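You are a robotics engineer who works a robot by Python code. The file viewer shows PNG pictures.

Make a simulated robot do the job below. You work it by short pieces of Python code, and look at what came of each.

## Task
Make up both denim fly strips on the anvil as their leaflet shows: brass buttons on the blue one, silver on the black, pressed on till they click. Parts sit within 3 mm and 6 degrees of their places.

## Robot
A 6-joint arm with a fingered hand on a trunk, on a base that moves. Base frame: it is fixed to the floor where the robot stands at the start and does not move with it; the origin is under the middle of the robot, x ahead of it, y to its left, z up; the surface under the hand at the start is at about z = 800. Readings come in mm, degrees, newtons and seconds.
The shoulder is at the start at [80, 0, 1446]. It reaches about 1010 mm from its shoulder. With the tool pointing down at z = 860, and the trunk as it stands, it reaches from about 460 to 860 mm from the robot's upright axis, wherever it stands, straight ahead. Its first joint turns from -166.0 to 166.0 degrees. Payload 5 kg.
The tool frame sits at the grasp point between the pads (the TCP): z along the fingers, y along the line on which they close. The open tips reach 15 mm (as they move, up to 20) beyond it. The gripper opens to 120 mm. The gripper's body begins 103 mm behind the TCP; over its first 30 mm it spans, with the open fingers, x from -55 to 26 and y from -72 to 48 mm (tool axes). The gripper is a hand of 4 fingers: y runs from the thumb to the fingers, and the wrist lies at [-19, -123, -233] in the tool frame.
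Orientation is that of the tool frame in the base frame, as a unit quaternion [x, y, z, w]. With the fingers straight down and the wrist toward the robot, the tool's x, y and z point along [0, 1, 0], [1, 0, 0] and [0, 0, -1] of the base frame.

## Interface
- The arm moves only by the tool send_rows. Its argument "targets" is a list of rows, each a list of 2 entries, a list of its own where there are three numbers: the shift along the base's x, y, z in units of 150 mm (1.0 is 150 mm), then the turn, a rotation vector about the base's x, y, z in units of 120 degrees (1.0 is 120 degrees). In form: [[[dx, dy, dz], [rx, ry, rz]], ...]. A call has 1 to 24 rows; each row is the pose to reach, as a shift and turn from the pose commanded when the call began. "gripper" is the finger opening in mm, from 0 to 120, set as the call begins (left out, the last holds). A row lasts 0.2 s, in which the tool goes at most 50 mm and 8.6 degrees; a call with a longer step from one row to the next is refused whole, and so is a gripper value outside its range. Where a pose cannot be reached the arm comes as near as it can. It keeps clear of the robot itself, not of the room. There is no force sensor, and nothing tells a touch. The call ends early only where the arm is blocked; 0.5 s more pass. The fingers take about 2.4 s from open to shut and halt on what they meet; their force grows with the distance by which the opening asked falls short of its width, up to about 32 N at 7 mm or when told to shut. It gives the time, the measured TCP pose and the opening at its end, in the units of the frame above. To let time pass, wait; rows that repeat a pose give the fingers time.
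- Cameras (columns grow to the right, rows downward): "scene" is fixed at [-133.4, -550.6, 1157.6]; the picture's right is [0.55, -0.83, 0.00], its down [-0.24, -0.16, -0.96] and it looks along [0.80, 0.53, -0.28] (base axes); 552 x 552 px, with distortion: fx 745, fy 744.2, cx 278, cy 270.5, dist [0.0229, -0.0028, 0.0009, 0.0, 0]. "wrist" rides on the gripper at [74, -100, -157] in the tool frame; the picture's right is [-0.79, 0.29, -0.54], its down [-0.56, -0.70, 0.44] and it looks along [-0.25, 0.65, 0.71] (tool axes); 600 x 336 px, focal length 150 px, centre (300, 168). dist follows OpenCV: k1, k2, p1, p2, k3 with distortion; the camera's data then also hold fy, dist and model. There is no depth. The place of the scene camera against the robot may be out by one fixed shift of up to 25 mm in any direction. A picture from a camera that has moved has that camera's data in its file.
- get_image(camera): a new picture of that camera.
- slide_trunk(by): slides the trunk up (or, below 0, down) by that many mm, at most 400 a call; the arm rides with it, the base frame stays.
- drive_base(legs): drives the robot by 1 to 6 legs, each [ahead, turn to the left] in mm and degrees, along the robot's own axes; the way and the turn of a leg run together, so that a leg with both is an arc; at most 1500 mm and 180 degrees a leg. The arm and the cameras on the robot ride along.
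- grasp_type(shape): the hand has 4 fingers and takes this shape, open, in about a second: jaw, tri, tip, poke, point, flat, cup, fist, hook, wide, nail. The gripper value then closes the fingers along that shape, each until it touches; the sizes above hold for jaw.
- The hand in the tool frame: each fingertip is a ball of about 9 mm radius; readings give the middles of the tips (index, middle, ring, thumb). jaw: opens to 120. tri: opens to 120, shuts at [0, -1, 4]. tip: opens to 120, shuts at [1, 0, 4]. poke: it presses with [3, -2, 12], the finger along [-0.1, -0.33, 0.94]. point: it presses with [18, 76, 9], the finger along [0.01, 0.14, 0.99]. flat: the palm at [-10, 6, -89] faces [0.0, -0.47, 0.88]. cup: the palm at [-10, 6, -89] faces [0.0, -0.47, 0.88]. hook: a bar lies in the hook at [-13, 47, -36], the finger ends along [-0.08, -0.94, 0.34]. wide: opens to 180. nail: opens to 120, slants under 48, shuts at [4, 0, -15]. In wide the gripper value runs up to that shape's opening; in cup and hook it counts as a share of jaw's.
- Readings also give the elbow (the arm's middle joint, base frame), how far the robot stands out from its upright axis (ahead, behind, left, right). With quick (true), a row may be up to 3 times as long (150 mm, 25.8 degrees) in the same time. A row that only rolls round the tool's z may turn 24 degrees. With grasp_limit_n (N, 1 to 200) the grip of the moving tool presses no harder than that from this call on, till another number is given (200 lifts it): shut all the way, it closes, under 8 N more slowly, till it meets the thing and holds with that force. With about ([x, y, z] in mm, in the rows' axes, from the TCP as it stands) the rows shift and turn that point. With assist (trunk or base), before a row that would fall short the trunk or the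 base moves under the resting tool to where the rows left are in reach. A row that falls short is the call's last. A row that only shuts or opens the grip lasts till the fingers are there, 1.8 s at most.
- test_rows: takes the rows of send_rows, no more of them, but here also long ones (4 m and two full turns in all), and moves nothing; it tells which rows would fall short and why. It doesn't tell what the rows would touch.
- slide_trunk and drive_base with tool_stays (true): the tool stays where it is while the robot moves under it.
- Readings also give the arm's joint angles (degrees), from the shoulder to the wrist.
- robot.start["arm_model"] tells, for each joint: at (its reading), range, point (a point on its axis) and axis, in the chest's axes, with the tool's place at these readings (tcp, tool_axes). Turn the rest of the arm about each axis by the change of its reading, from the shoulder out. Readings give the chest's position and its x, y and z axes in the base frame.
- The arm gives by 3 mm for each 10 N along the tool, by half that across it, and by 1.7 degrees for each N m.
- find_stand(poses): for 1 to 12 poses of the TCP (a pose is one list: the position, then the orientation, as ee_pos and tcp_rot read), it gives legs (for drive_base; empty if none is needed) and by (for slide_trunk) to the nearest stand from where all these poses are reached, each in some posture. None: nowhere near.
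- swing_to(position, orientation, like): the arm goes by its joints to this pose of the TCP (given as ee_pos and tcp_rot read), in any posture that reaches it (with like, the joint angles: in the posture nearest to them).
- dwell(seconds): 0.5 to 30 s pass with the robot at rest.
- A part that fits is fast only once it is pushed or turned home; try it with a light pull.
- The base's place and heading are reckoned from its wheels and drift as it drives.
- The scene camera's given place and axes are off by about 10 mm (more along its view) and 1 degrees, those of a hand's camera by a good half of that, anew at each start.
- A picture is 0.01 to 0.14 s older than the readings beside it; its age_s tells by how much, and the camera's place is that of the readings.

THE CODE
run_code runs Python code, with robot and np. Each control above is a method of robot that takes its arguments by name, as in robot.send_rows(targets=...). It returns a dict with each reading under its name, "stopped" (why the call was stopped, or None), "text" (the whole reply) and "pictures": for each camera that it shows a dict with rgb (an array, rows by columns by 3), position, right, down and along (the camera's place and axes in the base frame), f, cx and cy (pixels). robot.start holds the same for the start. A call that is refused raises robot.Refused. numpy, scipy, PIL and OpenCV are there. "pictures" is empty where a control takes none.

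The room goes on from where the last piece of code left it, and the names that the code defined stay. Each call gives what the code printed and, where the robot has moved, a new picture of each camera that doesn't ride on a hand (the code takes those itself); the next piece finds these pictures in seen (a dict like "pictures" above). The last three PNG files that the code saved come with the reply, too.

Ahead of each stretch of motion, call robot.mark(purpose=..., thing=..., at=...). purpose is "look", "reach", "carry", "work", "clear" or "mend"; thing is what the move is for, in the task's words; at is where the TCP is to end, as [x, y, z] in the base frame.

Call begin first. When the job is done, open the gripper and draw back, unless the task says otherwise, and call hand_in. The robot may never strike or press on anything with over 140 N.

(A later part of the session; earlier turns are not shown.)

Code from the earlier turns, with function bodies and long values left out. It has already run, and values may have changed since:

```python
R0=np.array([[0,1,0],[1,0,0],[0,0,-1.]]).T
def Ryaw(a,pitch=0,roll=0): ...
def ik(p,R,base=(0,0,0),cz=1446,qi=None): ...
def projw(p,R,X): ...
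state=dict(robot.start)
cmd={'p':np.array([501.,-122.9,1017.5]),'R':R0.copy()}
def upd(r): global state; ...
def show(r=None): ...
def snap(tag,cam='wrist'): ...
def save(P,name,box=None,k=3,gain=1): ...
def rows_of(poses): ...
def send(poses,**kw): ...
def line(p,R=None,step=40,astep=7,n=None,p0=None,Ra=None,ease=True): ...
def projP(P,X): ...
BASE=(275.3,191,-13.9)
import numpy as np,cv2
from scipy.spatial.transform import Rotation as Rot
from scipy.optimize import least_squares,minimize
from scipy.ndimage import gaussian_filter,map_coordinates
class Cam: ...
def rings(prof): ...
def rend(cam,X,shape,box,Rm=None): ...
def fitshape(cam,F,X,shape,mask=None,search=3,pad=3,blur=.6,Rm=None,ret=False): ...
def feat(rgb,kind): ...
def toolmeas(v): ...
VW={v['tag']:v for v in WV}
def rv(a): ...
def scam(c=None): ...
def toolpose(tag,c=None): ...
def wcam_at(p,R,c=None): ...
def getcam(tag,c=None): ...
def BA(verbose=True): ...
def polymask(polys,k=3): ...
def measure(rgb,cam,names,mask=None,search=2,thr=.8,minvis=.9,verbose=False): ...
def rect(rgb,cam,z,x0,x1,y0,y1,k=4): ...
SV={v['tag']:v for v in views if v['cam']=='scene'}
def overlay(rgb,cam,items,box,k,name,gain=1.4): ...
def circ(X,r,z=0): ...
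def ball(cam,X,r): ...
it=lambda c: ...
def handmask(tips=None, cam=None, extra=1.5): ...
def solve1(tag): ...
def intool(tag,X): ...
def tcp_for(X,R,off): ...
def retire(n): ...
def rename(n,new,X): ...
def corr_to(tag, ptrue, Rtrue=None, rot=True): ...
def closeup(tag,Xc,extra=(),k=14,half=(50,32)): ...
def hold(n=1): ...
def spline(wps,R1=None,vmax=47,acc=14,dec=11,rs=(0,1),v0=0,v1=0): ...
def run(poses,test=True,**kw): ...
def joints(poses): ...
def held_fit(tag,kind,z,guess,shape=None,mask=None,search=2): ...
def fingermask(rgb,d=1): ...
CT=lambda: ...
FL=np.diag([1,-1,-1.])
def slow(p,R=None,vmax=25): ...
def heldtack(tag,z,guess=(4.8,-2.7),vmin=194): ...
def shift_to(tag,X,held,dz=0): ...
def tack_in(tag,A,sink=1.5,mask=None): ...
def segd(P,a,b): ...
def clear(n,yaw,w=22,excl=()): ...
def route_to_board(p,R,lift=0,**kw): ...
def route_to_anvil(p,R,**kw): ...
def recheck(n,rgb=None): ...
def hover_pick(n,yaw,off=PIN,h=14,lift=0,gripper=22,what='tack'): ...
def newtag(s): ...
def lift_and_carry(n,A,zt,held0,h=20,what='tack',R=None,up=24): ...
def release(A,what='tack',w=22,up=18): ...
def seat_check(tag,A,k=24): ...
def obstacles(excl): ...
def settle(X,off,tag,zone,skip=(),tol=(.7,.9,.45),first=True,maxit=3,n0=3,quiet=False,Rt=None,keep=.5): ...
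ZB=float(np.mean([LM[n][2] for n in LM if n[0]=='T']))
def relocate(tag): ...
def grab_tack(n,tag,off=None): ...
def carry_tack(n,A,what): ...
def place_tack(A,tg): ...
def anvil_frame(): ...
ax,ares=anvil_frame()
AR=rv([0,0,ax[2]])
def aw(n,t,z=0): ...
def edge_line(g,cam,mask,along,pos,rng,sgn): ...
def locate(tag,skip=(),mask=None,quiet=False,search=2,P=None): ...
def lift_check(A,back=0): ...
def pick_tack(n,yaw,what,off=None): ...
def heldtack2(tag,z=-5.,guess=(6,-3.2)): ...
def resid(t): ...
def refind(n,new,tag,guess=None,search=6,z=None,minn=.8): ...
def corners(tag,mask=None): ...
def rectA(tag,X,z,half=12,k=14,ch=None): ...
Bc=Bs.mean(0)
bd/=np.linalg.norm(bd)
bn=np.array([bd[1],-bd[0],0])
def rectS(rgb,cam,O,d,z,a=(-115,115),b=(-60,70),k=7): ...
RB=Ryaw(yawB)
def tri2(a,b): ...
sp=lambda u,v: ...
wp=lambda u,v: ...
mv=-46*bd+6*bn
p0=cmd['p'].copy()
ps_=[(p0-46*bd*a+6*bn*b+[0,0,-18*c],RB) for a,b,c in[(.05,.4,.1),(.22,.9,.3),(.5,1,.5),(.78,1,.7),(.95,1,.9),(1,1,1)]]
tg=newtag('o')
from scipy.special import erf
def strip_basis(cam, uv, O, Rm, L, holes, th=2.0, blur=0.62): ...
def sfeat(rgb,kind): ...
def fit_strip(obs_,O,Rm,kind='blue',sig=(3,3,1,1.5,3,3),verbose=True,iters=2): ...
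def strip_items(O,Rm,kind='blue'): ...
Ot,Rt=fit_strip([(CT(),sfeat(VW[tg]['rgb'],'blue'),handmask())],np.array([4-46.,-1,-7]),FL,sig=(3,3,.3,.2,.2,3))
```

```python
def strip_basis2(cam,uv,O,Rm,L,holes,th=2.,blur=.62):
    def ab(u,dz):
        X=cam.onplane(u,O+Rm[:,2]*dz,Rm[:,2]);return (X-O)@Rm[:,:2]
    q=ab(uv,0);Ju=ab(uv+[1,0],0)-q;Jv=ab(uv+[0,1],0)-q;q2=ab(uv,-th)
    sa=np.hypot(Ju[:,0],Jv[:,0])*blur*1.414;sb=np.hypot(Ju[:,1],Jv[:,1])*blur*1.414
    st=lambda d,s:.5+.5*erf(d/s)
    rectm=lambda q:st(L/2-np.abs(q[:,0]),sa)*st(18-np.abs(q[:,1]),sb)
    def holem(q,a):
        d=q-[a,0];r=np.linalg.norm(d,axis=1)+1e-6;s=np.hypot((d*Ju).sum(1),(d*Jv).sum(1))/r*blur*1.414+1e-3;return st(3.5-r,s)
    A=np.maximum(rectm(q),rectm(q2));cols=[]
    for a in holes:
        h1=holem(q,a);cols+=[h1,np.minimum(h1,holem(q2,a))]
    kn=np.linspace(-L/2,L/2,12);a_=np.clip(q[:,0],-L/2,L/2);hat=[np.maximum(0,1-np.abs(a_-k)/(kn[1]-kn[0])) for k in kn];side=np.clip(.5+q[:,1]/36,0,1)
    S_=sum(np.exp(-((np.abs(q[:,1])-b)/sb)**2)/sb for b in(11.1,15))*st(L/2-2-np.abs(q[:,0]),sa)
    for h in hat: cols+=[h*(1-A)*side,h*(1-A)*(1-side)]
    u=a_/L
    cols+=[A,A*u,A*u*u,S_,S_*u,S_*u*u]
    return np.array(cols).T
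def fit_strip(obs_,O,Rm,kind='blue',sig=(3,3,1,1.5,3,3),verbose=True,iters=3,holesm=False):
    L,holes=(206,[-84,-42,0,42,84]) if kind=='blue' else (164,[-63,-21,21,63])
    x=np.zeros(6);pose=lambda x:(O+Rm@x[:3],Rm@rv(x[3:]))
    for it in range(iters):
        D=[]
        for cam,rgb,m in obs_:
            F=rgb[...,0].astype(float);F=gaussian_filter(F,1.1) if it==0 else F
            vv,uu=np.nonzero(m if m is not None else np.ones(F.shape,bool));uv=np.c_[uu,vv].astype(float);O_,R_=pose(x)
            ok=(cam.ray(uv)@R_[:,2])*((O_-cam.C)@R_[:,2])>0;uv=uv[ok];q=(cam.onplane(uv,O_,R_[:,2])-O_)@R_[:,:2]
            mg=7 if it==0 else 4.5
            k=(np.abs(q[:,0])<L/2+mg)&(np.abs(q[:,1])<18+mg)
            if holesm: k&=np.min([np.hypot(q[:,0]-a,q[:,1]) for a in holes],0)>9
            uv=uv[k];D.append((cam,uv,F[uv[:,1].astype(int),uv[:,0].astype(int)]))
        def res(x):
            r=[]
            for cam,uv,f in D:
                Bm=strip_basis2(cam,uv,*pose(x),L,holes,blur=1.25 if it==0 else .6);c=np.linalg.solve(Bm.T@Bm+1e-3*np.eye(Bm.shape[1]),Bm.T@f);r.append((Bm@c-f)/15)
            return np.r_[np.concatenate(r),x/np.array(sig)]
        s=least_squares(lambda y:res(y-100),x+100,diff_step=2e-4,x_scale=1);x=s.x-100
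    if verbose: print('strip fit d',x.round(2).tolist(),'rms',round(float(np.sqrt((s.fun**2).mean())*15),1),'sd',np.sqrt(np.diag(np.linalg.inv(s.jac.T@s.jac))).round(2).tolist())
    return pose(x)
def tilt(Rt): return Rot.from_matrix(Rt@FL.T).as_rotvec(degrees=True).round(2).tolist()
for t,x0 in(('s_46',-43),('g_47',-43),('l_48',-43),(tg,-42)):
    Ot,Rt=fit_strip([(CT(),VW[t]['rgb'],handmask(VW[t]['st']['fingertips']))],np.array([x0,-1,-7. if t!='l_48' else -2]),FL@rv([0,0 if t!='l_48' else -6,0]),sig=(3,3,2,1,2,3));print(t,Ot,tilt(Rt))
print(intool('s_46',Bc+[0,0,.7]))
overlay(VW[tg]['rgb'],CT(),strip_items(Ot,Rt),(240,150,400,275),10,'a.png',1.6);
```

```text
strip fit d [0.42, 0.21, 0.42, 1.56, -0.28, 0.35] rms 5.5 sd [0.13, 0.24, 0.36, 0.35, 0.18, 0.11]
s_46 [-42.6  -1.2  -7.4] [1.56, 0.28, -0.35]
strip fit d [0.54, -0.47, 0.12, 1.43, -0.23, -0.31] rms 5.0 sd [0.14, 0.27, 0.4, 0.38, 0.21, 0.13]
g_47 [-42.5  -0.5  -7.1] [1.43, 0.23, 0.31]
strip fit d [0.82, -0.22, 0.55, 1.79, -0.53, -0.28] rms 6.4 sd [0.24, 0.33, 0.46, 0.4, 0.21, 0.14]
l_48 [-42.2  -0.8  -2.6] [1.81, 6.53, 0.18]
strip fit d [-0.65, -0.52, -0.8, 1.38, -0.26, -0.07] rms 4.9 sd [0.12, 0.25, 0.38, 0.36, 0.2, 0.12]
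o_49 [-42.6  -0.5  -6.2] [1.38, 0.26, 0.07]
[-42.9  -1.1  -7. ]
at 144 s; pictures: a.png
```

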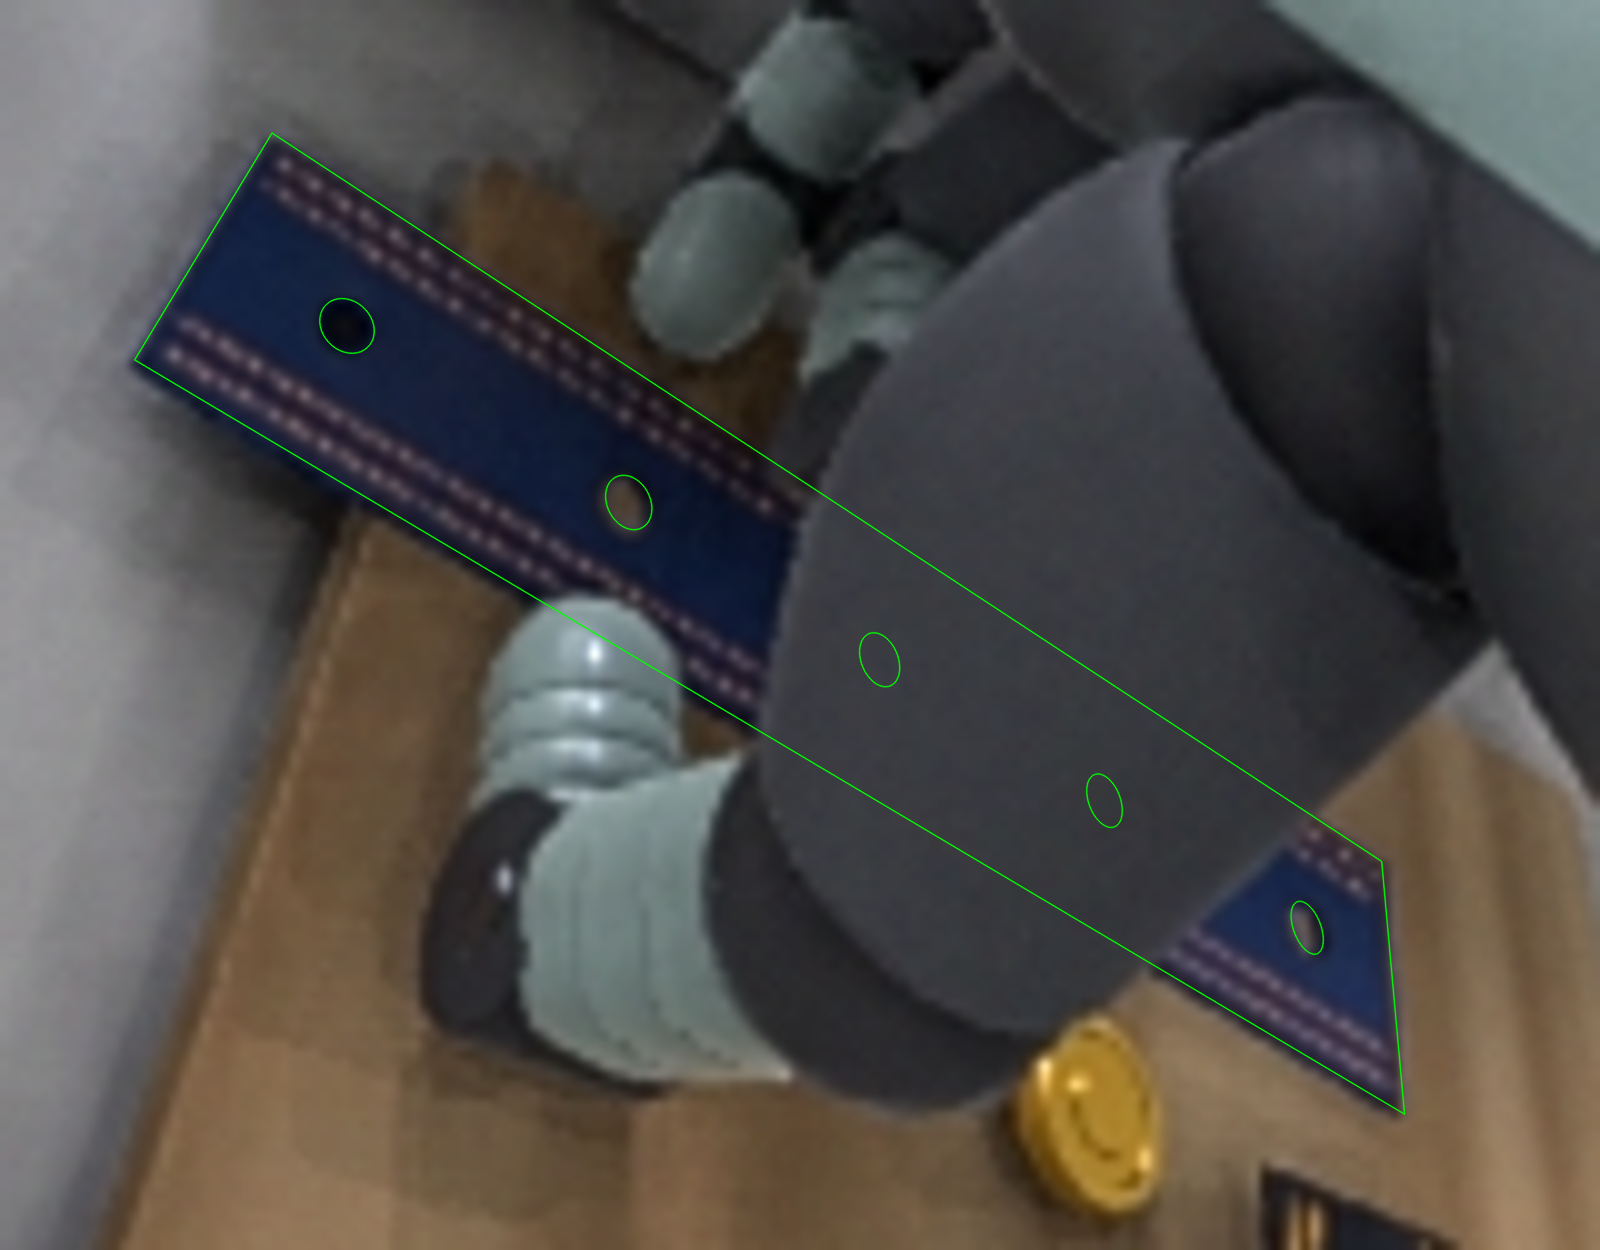

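```python
p,R=toolpose(tg);XB=p+R@Ot;XB[2]=ZB;d=R@(Ot-[4,-.8,0]);d[2]=0;print(XB,d)
p0=cmd['p'].copy()
send([(p0+d*a+[0,0,h],RB) for a,h in[(.08,1.5),(.35,2.5),(.7,2.5),(.93,1.5),(1,-.5),(1,-1.6)]])
tg=newtag('s');locate(tg)
Ot,Rt=fit_strip([(CT(),VW[tg]['rgb'],handmask())],np.array([4,-1,-7.]),FL,sig=(3,3,2,1,1,3));print(Ot,tilt(Rt));closeup(tg,XB,k=12);
```

```text
[440.8 -77.4 810. ] [ 45.4 -10.6   0. ]
s_50 n 1 rms 0.02 p [446.34 -79.58 804.81] err [0.84 0.08 2.08] [ 0.2  -0.13 -0.2 ] w 39.0 tips [3.4, 28.9, -14.8] [3.4, -29.2, -16.8]
strip fit d [1.83, -1.34, 0.72, 2.05, -0.26, -0.01] rms 5.4 sd [0.12, 0.25, 0.39, 0.24, 0.32, 0.2]
[ 5.8  0.3 -7.7] [2.05, 0.26, 0.01]
at 146 s; pictures: scene, c_s_50.png
```

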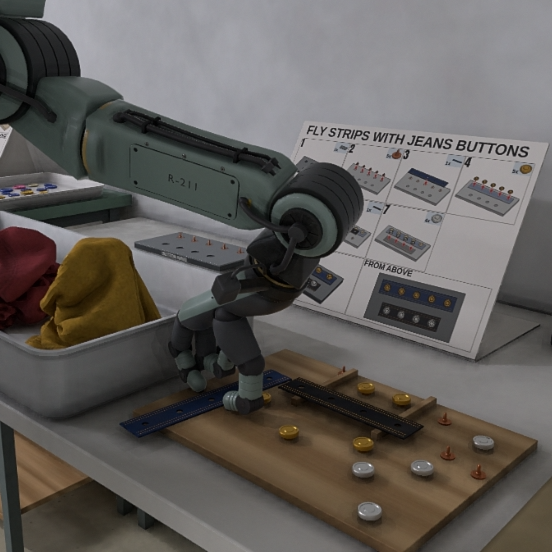

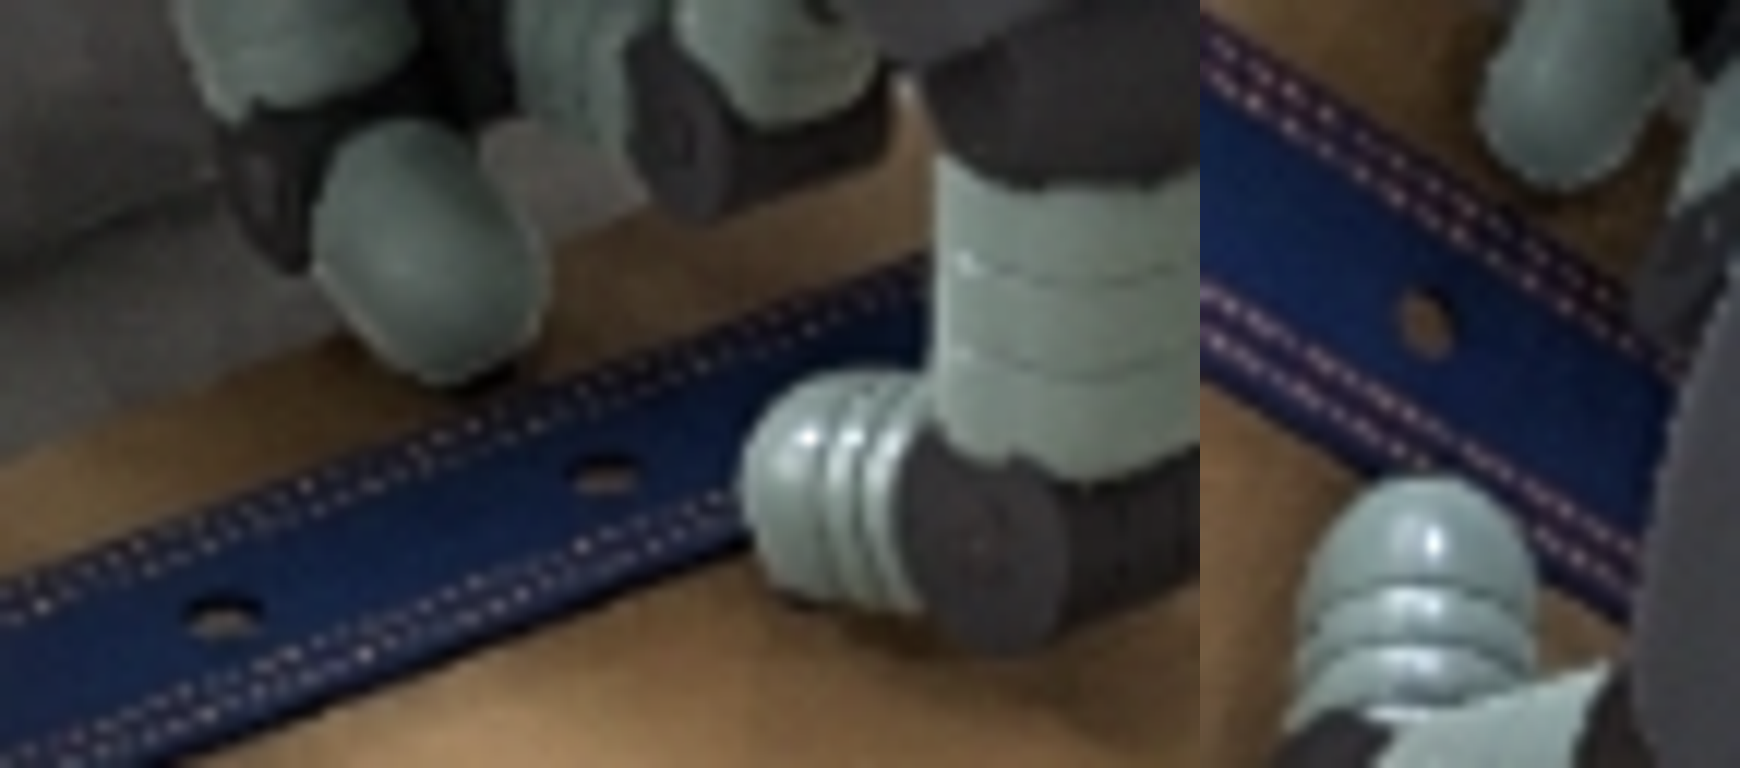

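```python
send(hold(2),gripper=0,grasp_limit_n=8);print(state['width'])
robot.mark(purpose='carry',thing='blue denim strip onto its tacks',at=(aw(0,0)+[0,0,-5]).tolist())
p0=cmd['p'].copy();send([(p0+[0,0,h]+bn*s,RB) for h,s in((3,0),(8,0),(14,1),(20,3))]);show()
tg=newtag('l');locate(tg);SV[tg]=snap(tg,'scene');save(SV[tg],'a.png',(100,310,300,440),8,1.5)
Ot,Rt=fit_strip([(CT(),VW[tg]['rgb'],handmask())],np.array([5.8,-.5,-7.]),FL,sig=(3,3,2,1,3,3));print(Ot,tilt(Rt))
```

```text
29.5
t 148.3 p [444.7, -82.2, 822.2] rv [-0.1 -0.3 76.6] w 29.5 q [64.1, 2.8, 0.0, 77.5, 16.7, -113.8, -152.3] elb [369.3, 115.1, 1148.2] cz [276.6, 189.7, 1554.9] base [279.5, 191.6, -13.9] stop None
l_51 n 2 rms 0.08 p [445.06 -81.91 822.96] err [0.25 0.67 0.23] [ 0.2  -0.31 -0.38] w 29.5 tips [3.8, 23.7, -15.0] [3.7, -26.3, -16.3]
strip fit d [-0.17, 0.22, 0.61, 2.25, 0.23, -0.89] rms 6.4 sd [0.17, 0.22, 0.33, 0.29, 0.27, 0.17]
[ 5.6 -0.7 -7.6] [2.25, -0.23, 0.89]
at 148 s; pictures: scene, a.png
```

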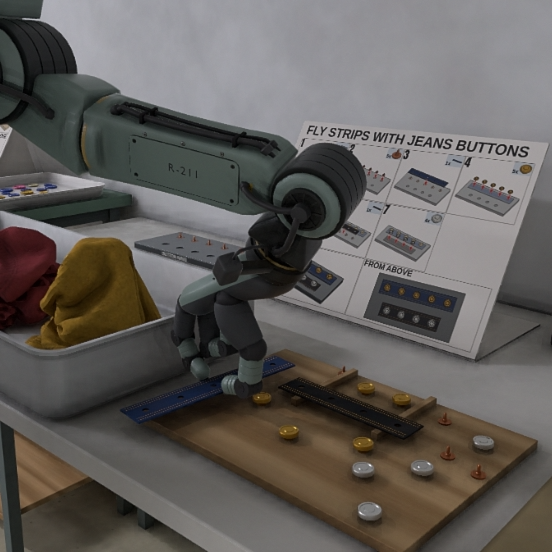

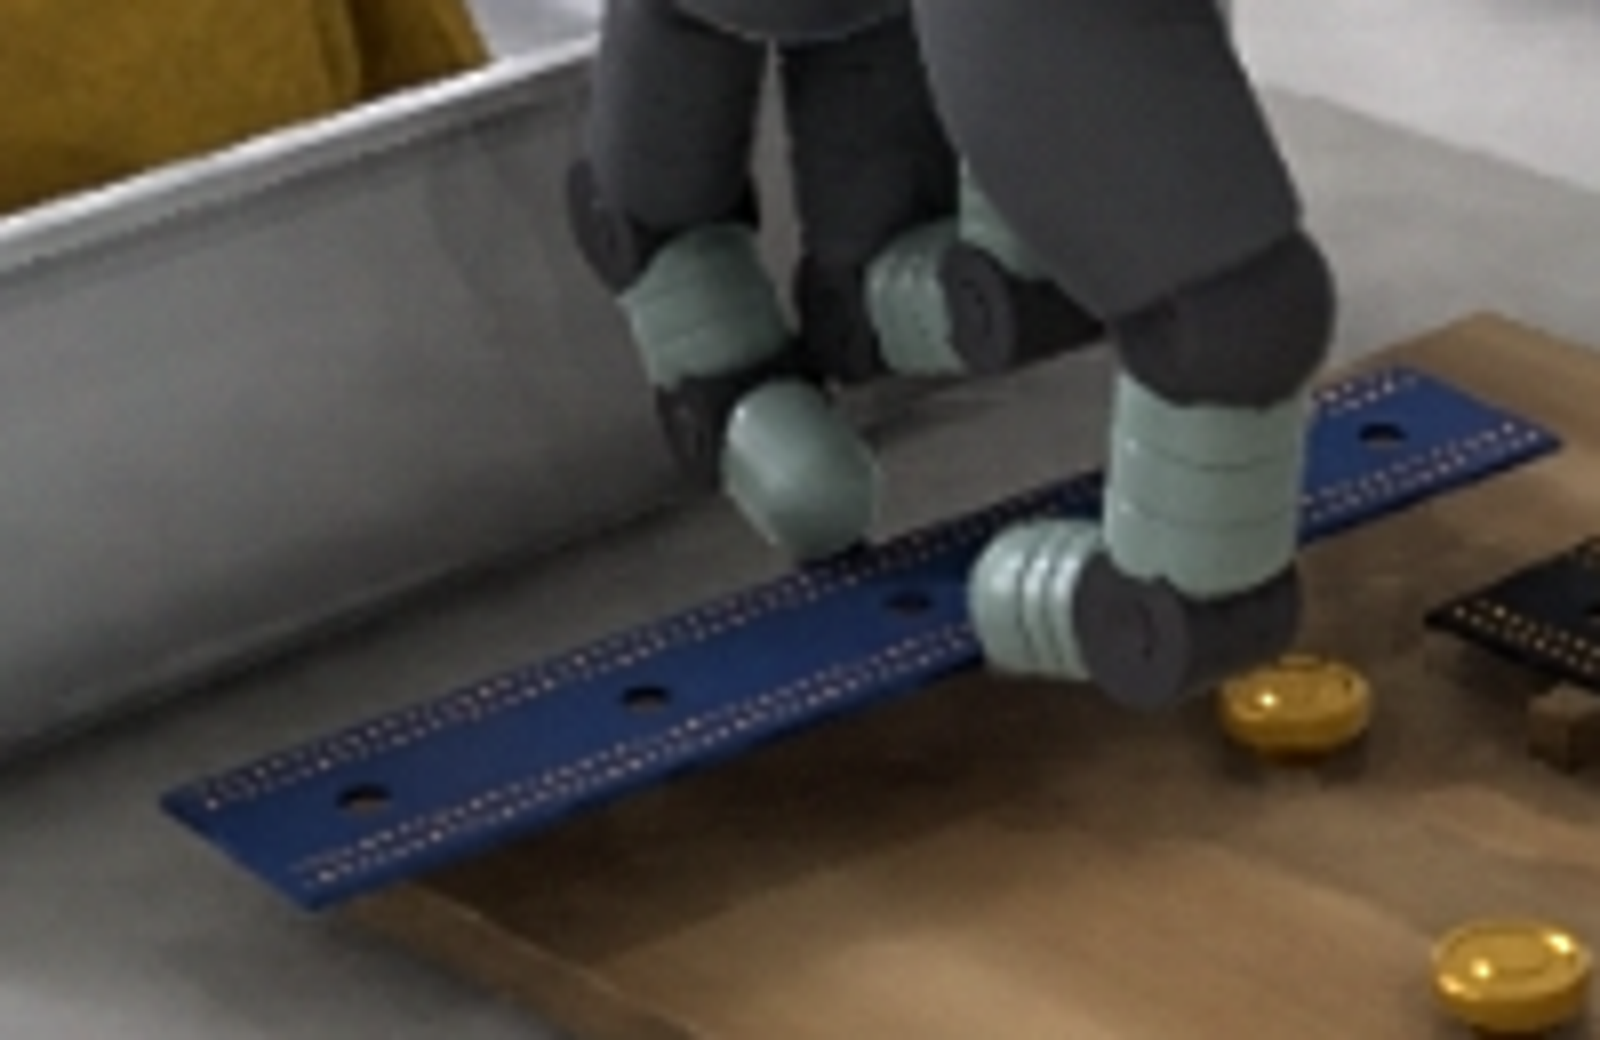

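```python
def strip_clear(poses,L=206,c=(5,0,-6)):
    g=np.array([[a,b,0] for a in np.linspace(-L/2,L/2,9) for b in(-18,18)])+c;out=[]
    for p,R in poses:
        Q=g@R.T+p
        al=(Q-Bc)@bd;ac=(Q-Bc)@bn
        tub=np.maximum.reduce([ac+(80+.09*al),al-165+.09*ac,Q[:,2]-882]).min()
        lf=np.maximum((774+.147*Q[:,1]+.58*(Q[:,2]-806)-Q[:,0])*.86,Q[:,1]-150).min()
        out.append((tub,lf))
    return np.array(out)
RsA=rv([0,0,0])@Ryaw(ax[2]+.3)
def strip_target(Ot,Rt,Xtop,level=True):
    # tool pose that brings the strip's top middle to Xtop, its length along the anvil's row
    a=Rt[:,0];R=Ryaw(ax[2]);w=R@a;t_=AR[:,1]
    ang=np.degrees(np.arctan2(np.cross(w,t_)[2],w@t_));R=rv([0,0,ang])@R
    if level:
        w=R@a;R=Rot.from_rotvec(np.cross(w,t_)).as_matrix()@R
    return Xtop-R@Ot,R
pT,RT=strip_target(Ot,Rt,aw(0,0,2));print(pT,Rot.from_matrix(RT@R0.T).as_rotvec(degrees=True))
ps_=spline([(478,-128,843),(590,-150,882),(700,-25,903),(762,180,906),(835,305,910),pT+[0,0,102]],RT,vmax=45,acc=10,dec=9,rs=(.02,.6));print(len(ps_))
J=joints(ps_);print(np.c_[J[:,:3],[Rot.from_matrix(R@R0.T).as_rotvec(degrees=True)[2] for p,R in ps_],J[:,[4,6,8,10]],strip_clear(ps_)])
print(robot.test_rows(targets=rows_of(ps_[:24]))['text'][:200])
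```

```text
[959.5 340.1 809.2] [ 0.2 -0.  -6.9]
27
[[ 447.2  -86.8  824.3   76.7    3.4   77.2 -113.8    0.    61.5  196. ]
 [ 453.6  -97.8  828.7   76.6    5.1   76.  -114.     0.    71.2  191.2]
 [ 465.9 -114.4  836.1   74.4    7.4   74.3 -113.9    0.    82.   182.1]
 [ 488.6 -130.7  847.4   70.7    9.8   73.2 -113.3    0.    88.2  165.9]
 [ 522.4 -141.1  860.8   65.    11.4   73.3 -111.7    0.    83.7  142.7]
 [ 558.  -147.1  872.7   58.3   12.3   74.1 -108.9    0.    73.6  119. ]
 [ 594.4 -147.2  882.9   51.    12.3   75.8 -105.     0.    57.1   95.9]
 [ 627.2 -130.6  890.4   43.1    9.8   80.5 -100.4    0.    25.3   78.3]
 [ 652.8 -103.2  895.7   35.1    5.5   86.8  -94.9    0.    19.9   68.9]
 [ 674.   -72.   899.6   27.     0.9   92.9  -88.5    0.    23.7   64.4]
 [ 692.5  -39.   902.1   19.2   -3.6   98.2  -81.3    0.    26.1   62.7]
 [ 708.2   -4.5  903.5   11.8   -7.7  102.5  -73.8    0.    27.4   63.4]
 [ 720.3   31.5  904.2    5.1  -11.3  105.9  -66.8    0.    28.    66.9]
 [ 730.    68.2  904.6   -0.7  -13.8  108.2  -61.2    0.    28.3   71.5]
 [ 739.1  105.   905.    -5.2  -15.2  109.3  -57.9    0.    28.6   75.2]
 [ 749.1  141.6  905.4   -6.9  -15.   109.2  -57.3    0.    29.    73.9]
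 [ 761.4  177.5  906.    -6.9  -13.6  108.2  -57.9    0.    29.6   68.1]
 [ 775.7  212.6  906.9   -6.9  -11.3  106.4  -59.2    0.    30.5   60.7]
 [ 791.7  247.   908.    -6.9   -8.3  103.8  -60.7    0.    31.5   51.8]
 [ 811.4  279.4  909.1   -6.9   -4.4  100.2  -62.1    0.    32.7   39.6]
 [ 838.5  305.6  910.    -6.9    0.3   95.3  -62.6    0.    33.9   56.1]
 [ 872.4  322.5  910.6   -6.9    5.7   89.1  -62.     0.    35.    73. ]
 [ 903.9  332.2  910.9   -6.9   10.5   83.   -60.7    0.    61.1   82.8]
 [ 928.9  336.9  911.    -6.9   14.2   77.9  -59.3    0.    83.5   87.4]
 [ 946.6  338.9  911.1   -6.9   17.    74.   -58.1    0.    99.7   89.5]
 [ 956.8  339.8  911.1   -6.9   18.5   71.7  -57.3    0.   109.1   90.4]
 [ 959.5  340.1  911.2   -6.9   19.    71.1  -57.     0.   111.6   90.6]]
every row is in reach
fingertips at the last pose, as now bent (base frame): [[953.0, 338.0, 927.0], [924.0, 326.0, 980.0], [918.0, 305.0, 989.0], [903.0, 344.0, 928.0]]
at 148 s; pictures: scene
```

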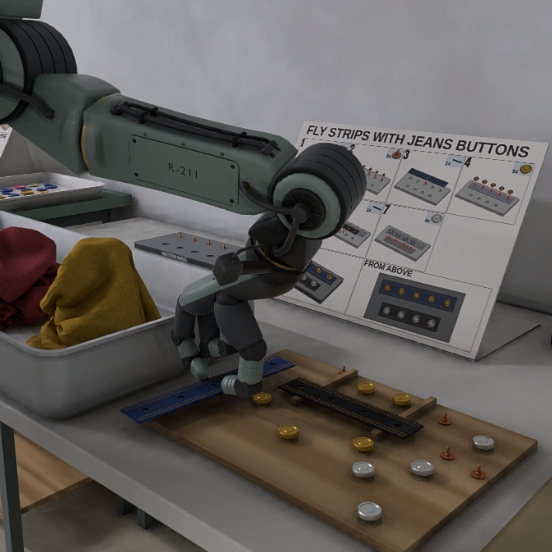

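```python
ps_=spline([(478,-128,843),(590,-150,884),(700,-25,905),(762,180,906),(835,305,910),pT+[-6,0,102]],RT,vmax=48,acc=13,dec=12,rs=(.0,.64));print(len(ps_),strip_clear(ps_).min(0),joints(ps_)[:,8].min())
run(ps_);show()
tg=newtag('h');locate(tg,mask=handmask());save(VW[tg],'w.png',(160,110,420,300),6,1.5)
Ot,Rt=fit_strip([(CT(),VW[tg]['rgb'],handmask())],Ot,Rt,sig=(3,3,2,1,3,3));print(Ot,tilt(Rt))
```

```text
24 [22.3 39.9] -113.77483760111403
t 153.6 p [949.9, 338.9, 912.3] rv [ 0.3  0.  -7. ] w 0.1 q [-32.9, 17.4, 0.0, 73.8, -17.8, -58.2, 30.7] elb [502.2, 223.5, 1179.1] cz [276.6, 189.9, 1554.9] base [279.4, 191.6, -13.9] stop None
h_52 n 7 rms 0.08 p [950.45 339.49 913.96] err [-3.05 -0.56  2.81] [-0.05  0.    0.05] w 0.1 tips [4.8, 5.9, -13.6] [2.8, -9.2, -16.0]
strip fit d [4.47, -10.62, -11.13, 7.0, 12.69, -8.99] rms 6.6 sd [0.84, 0.5, 0.72, 0.52, 0.93, 0.65]
[9.9 9.5 4. ] [9.32, -13.05, 9.65]
at 154 s; pictures: scene, w.png
```

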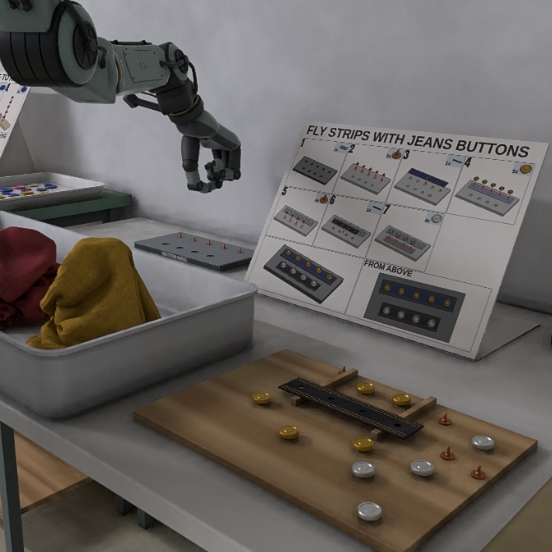

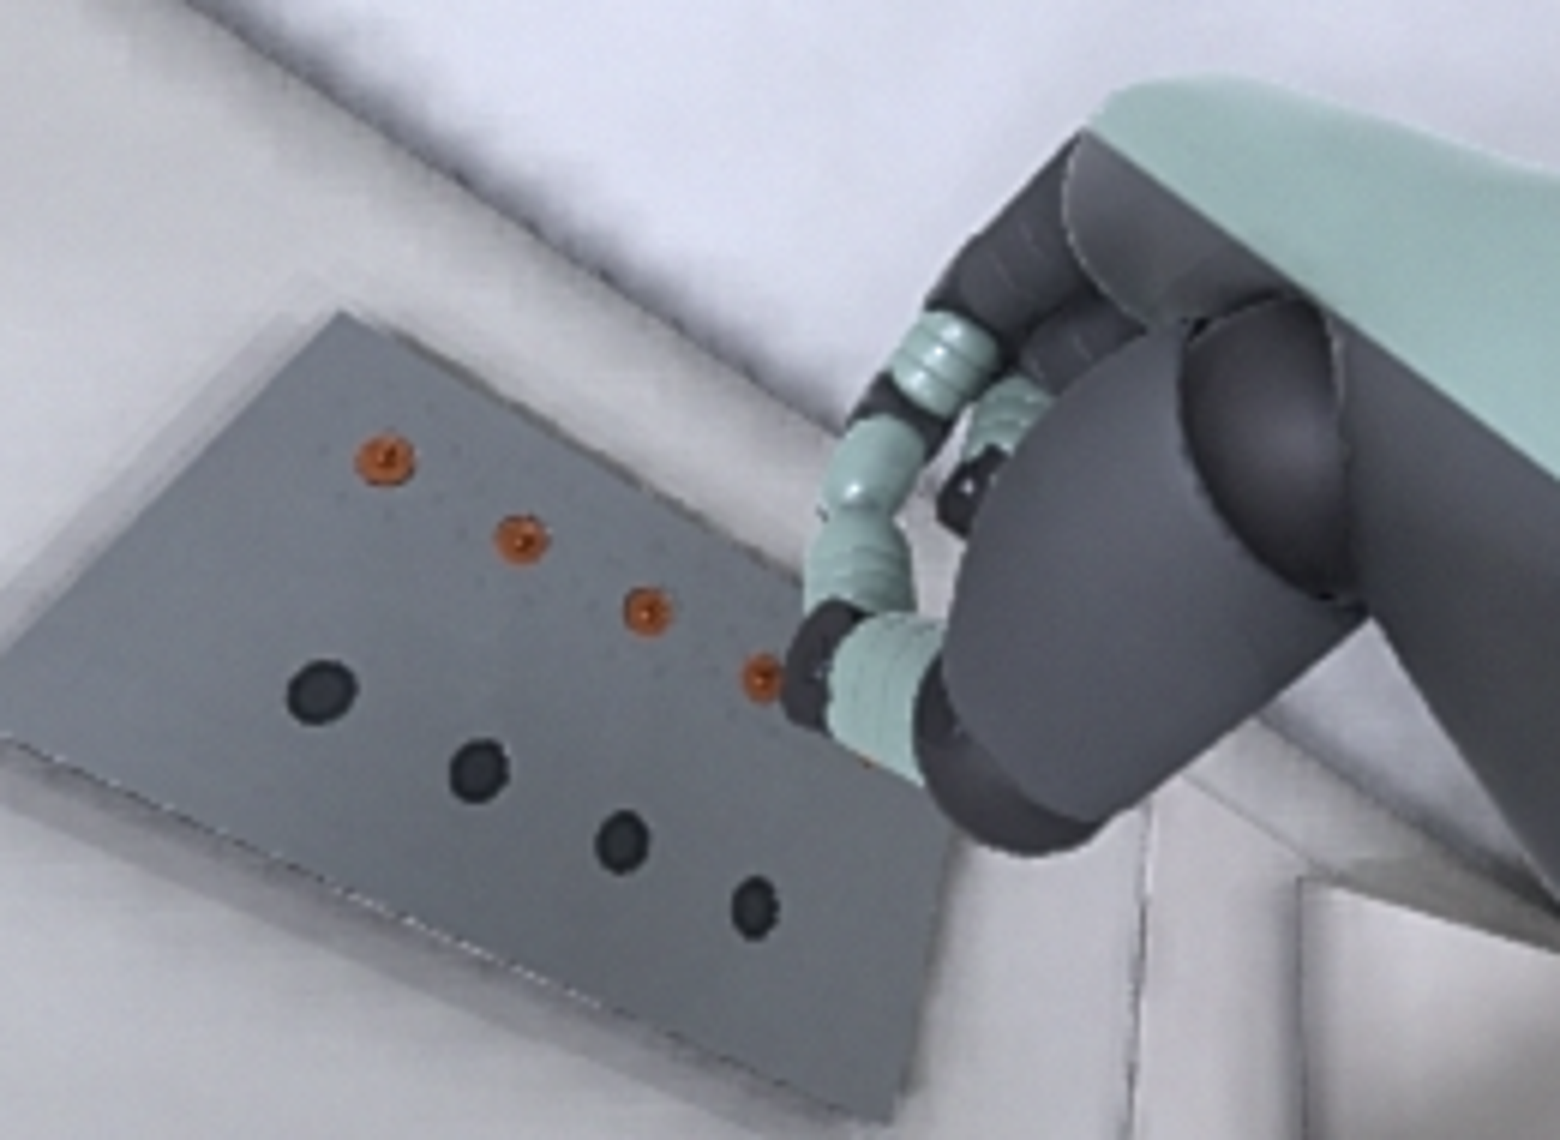

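```python
save(VW[tg],'w.png',gain=1.3);SV[tg]=snap(tg,'scene')
d=np.abs(SV[tg]['rgb'].astype(float)-SV['an1']['rgb']).max(2);save(np.dstack([d*4]*3),'a.png',k=3)
save(SV[tg],'b.png',(0,200,400,420),4,1.4)
```

```text
at 154 s; pictures: w.png, a.png, b.png
```

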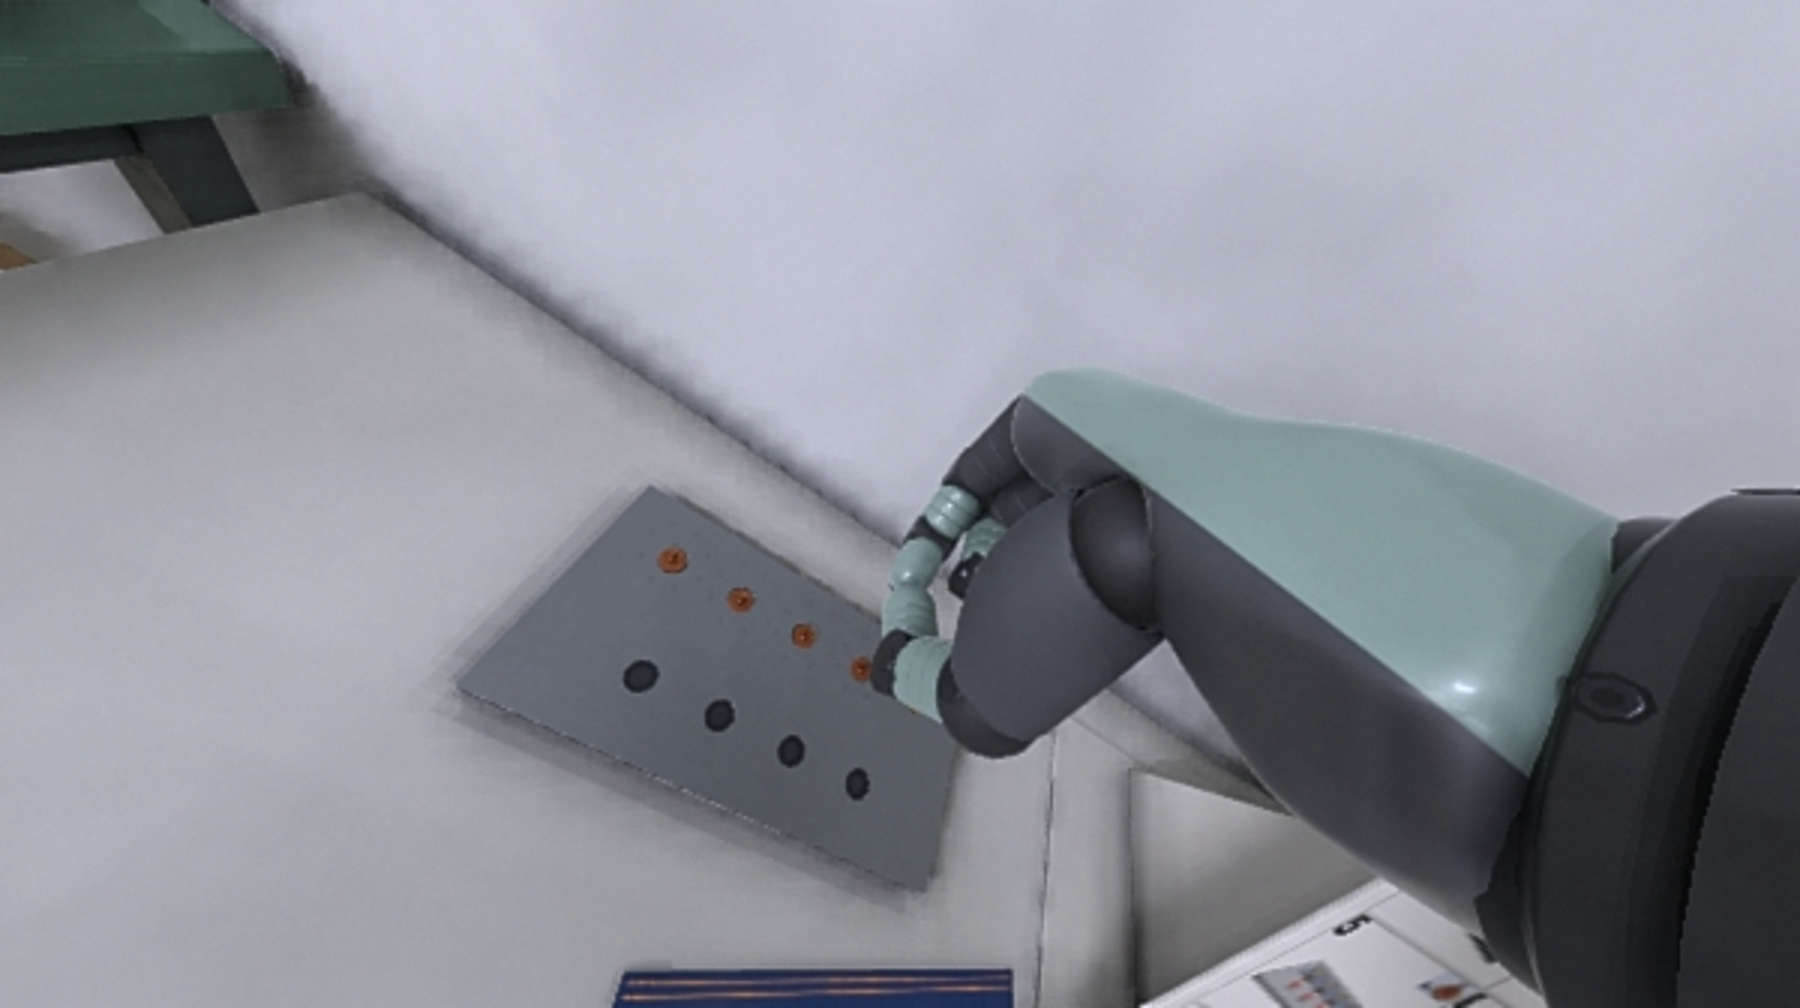

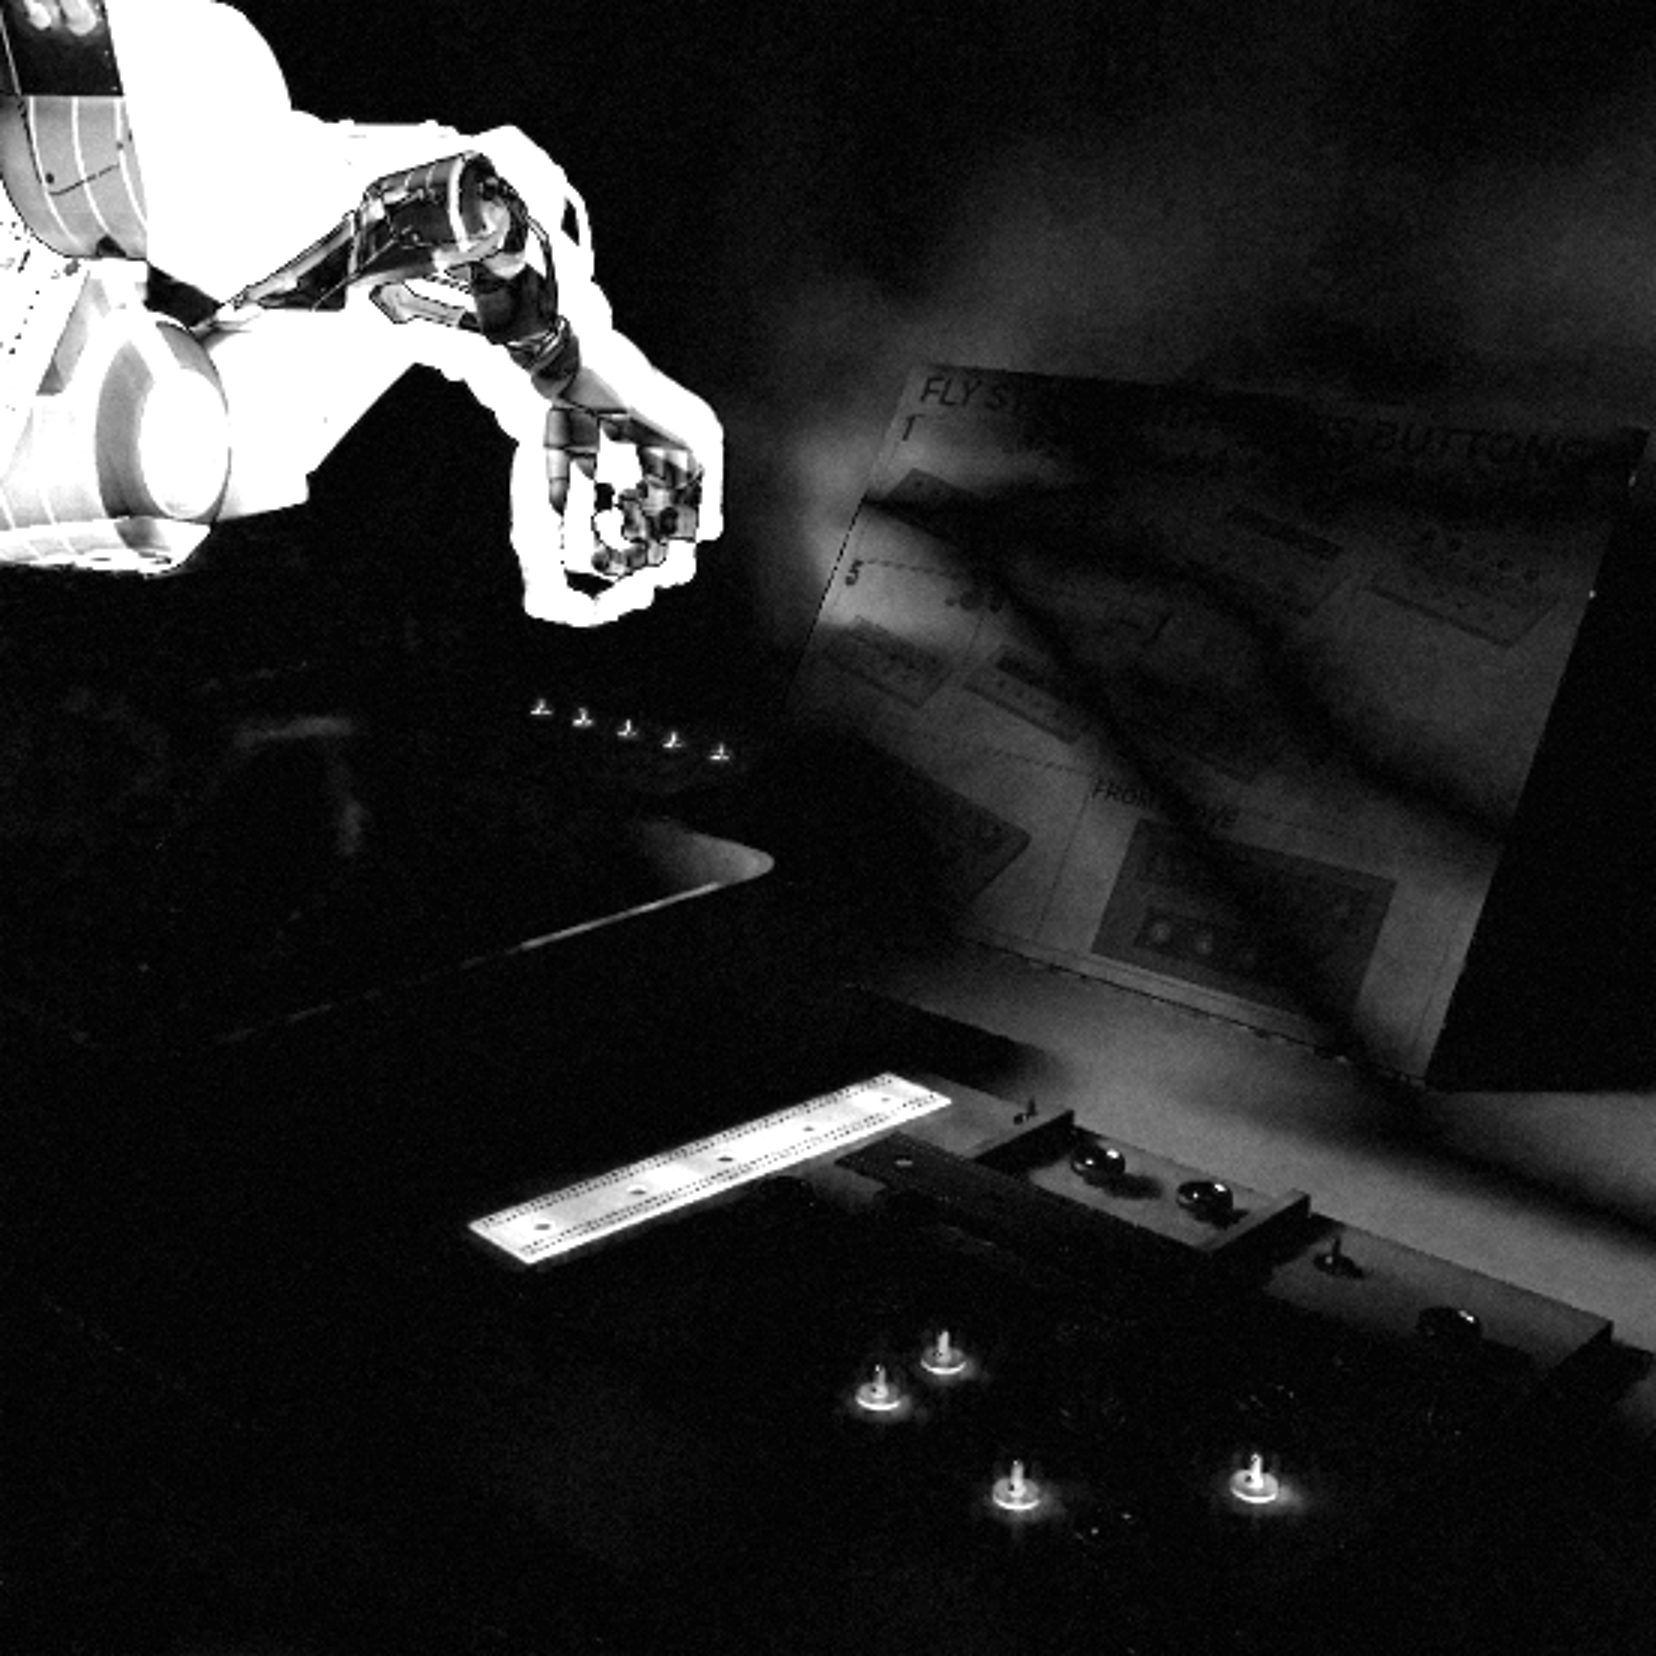

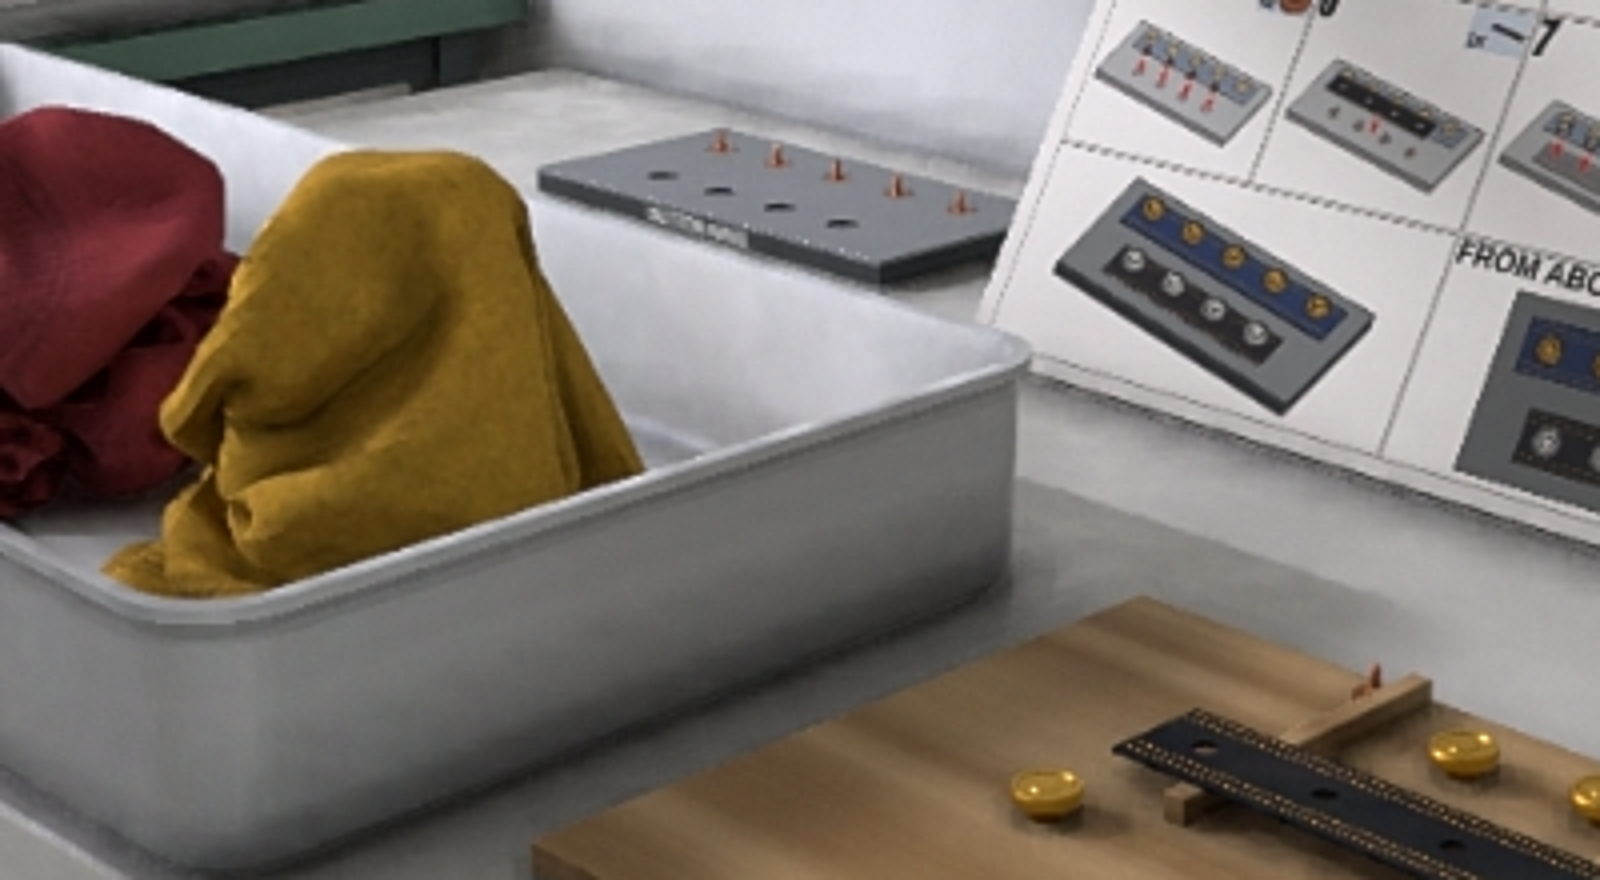

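```python
c=getcam(tg)
for z in(805,807): print(z,[c.onz(np.array(wp(*uv)),z) for uv in[(626,971),(1013,969)]],np.linalg.norm(c.onz(np.array(wp(626,971)),z)-c.onz(np.array(wp(1013,969)),z)))
ZT=805.
a,b=[c.onz(np.array(wp(*uv)),ZT+2) for uv in[(626,971),(1013,969)]];al=(a-b)/np.linalg.norm(a-b);nn=np.array([al[1],-al[0],0]);Xs=(a+b)/2-18*nn
ys_=np.degrees(np.arctan2(nn[1],nn[0]));print(Xs,ys_)
# tub's back rim from earlier views
print([getcam('start').onz(np.array(wp(*uv)),878) for uv in[(720,440),(500,290),(300,150),(130,10)]],[getcam('up').onz(np.array(wp(*uv)),878) for uv in[(693,500),(500,345),(300,185),(100,25)]])
Rs_=Ryaw(ys_);ts=tcp_for([Xs[0],Xs[1],ZT],Rs_,[5,-.8,-5.3])
for cz in(1555,1500,1470): q,e,pts=ik(ts,Rs_,BASE,cz);print(cz,q,round(e,1),pts[3],pts[5])
print(robot.test_rows(targets=rows_of([(ts+[0,0,20],Rs_),(ts,Rs_)]))['text'])
```

```text
805 [array([814.6, 368.9, 805. ]), array([832.1, 166. , 805. ])] 203.7155352888428
807 [array([815. , 369.3, 807. ]), array([832.3, 167.9, 807. ])] 202.17812981979426
[805.7 267.1 807. ] 4.919635956611616
[array([627.8,  -3.2, 878. ]), array([633.6, 164.2, 878. ]), array([640.1, 288.1, 878. ]), array([657.8, 391.1, 878. ])] [array([628.5,  -4. , 878. ]), array([661.3, 195.5, 878. ]), array([690. , 372.7, 878. ]), array([714.9, 526.2, 878. ])]
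1555 [-24.2  -3.2   0.   80.3  -5.  -40.3   8.1] 0.0 [ 368.7  174.7 1146.4] [ 686.2  232.2 1032.7]
1500 [-24.2  -5.2   0.   91.9  -4.2 -49.9   7. ] 0.0 [ 354.5  172.1 1091.1] [ 686.2  232.2 1032.7]
1470 [-24.2  -5.7   0.   97.5  -3.9 -54.9   6.6] 0.0 [ 350.8  171.4 1061.1] [ 686.2  232.2 1032.7]
every row is in reach
fingertips at the last pose, as now bent (base frame): [[812.0, 268.0, 815.0], [802.0, 251.0, 857.0], [801.0, 229.0, 866.0], [797.0, 265.0, 817.0]]
at 154 s; pictures: scene
```

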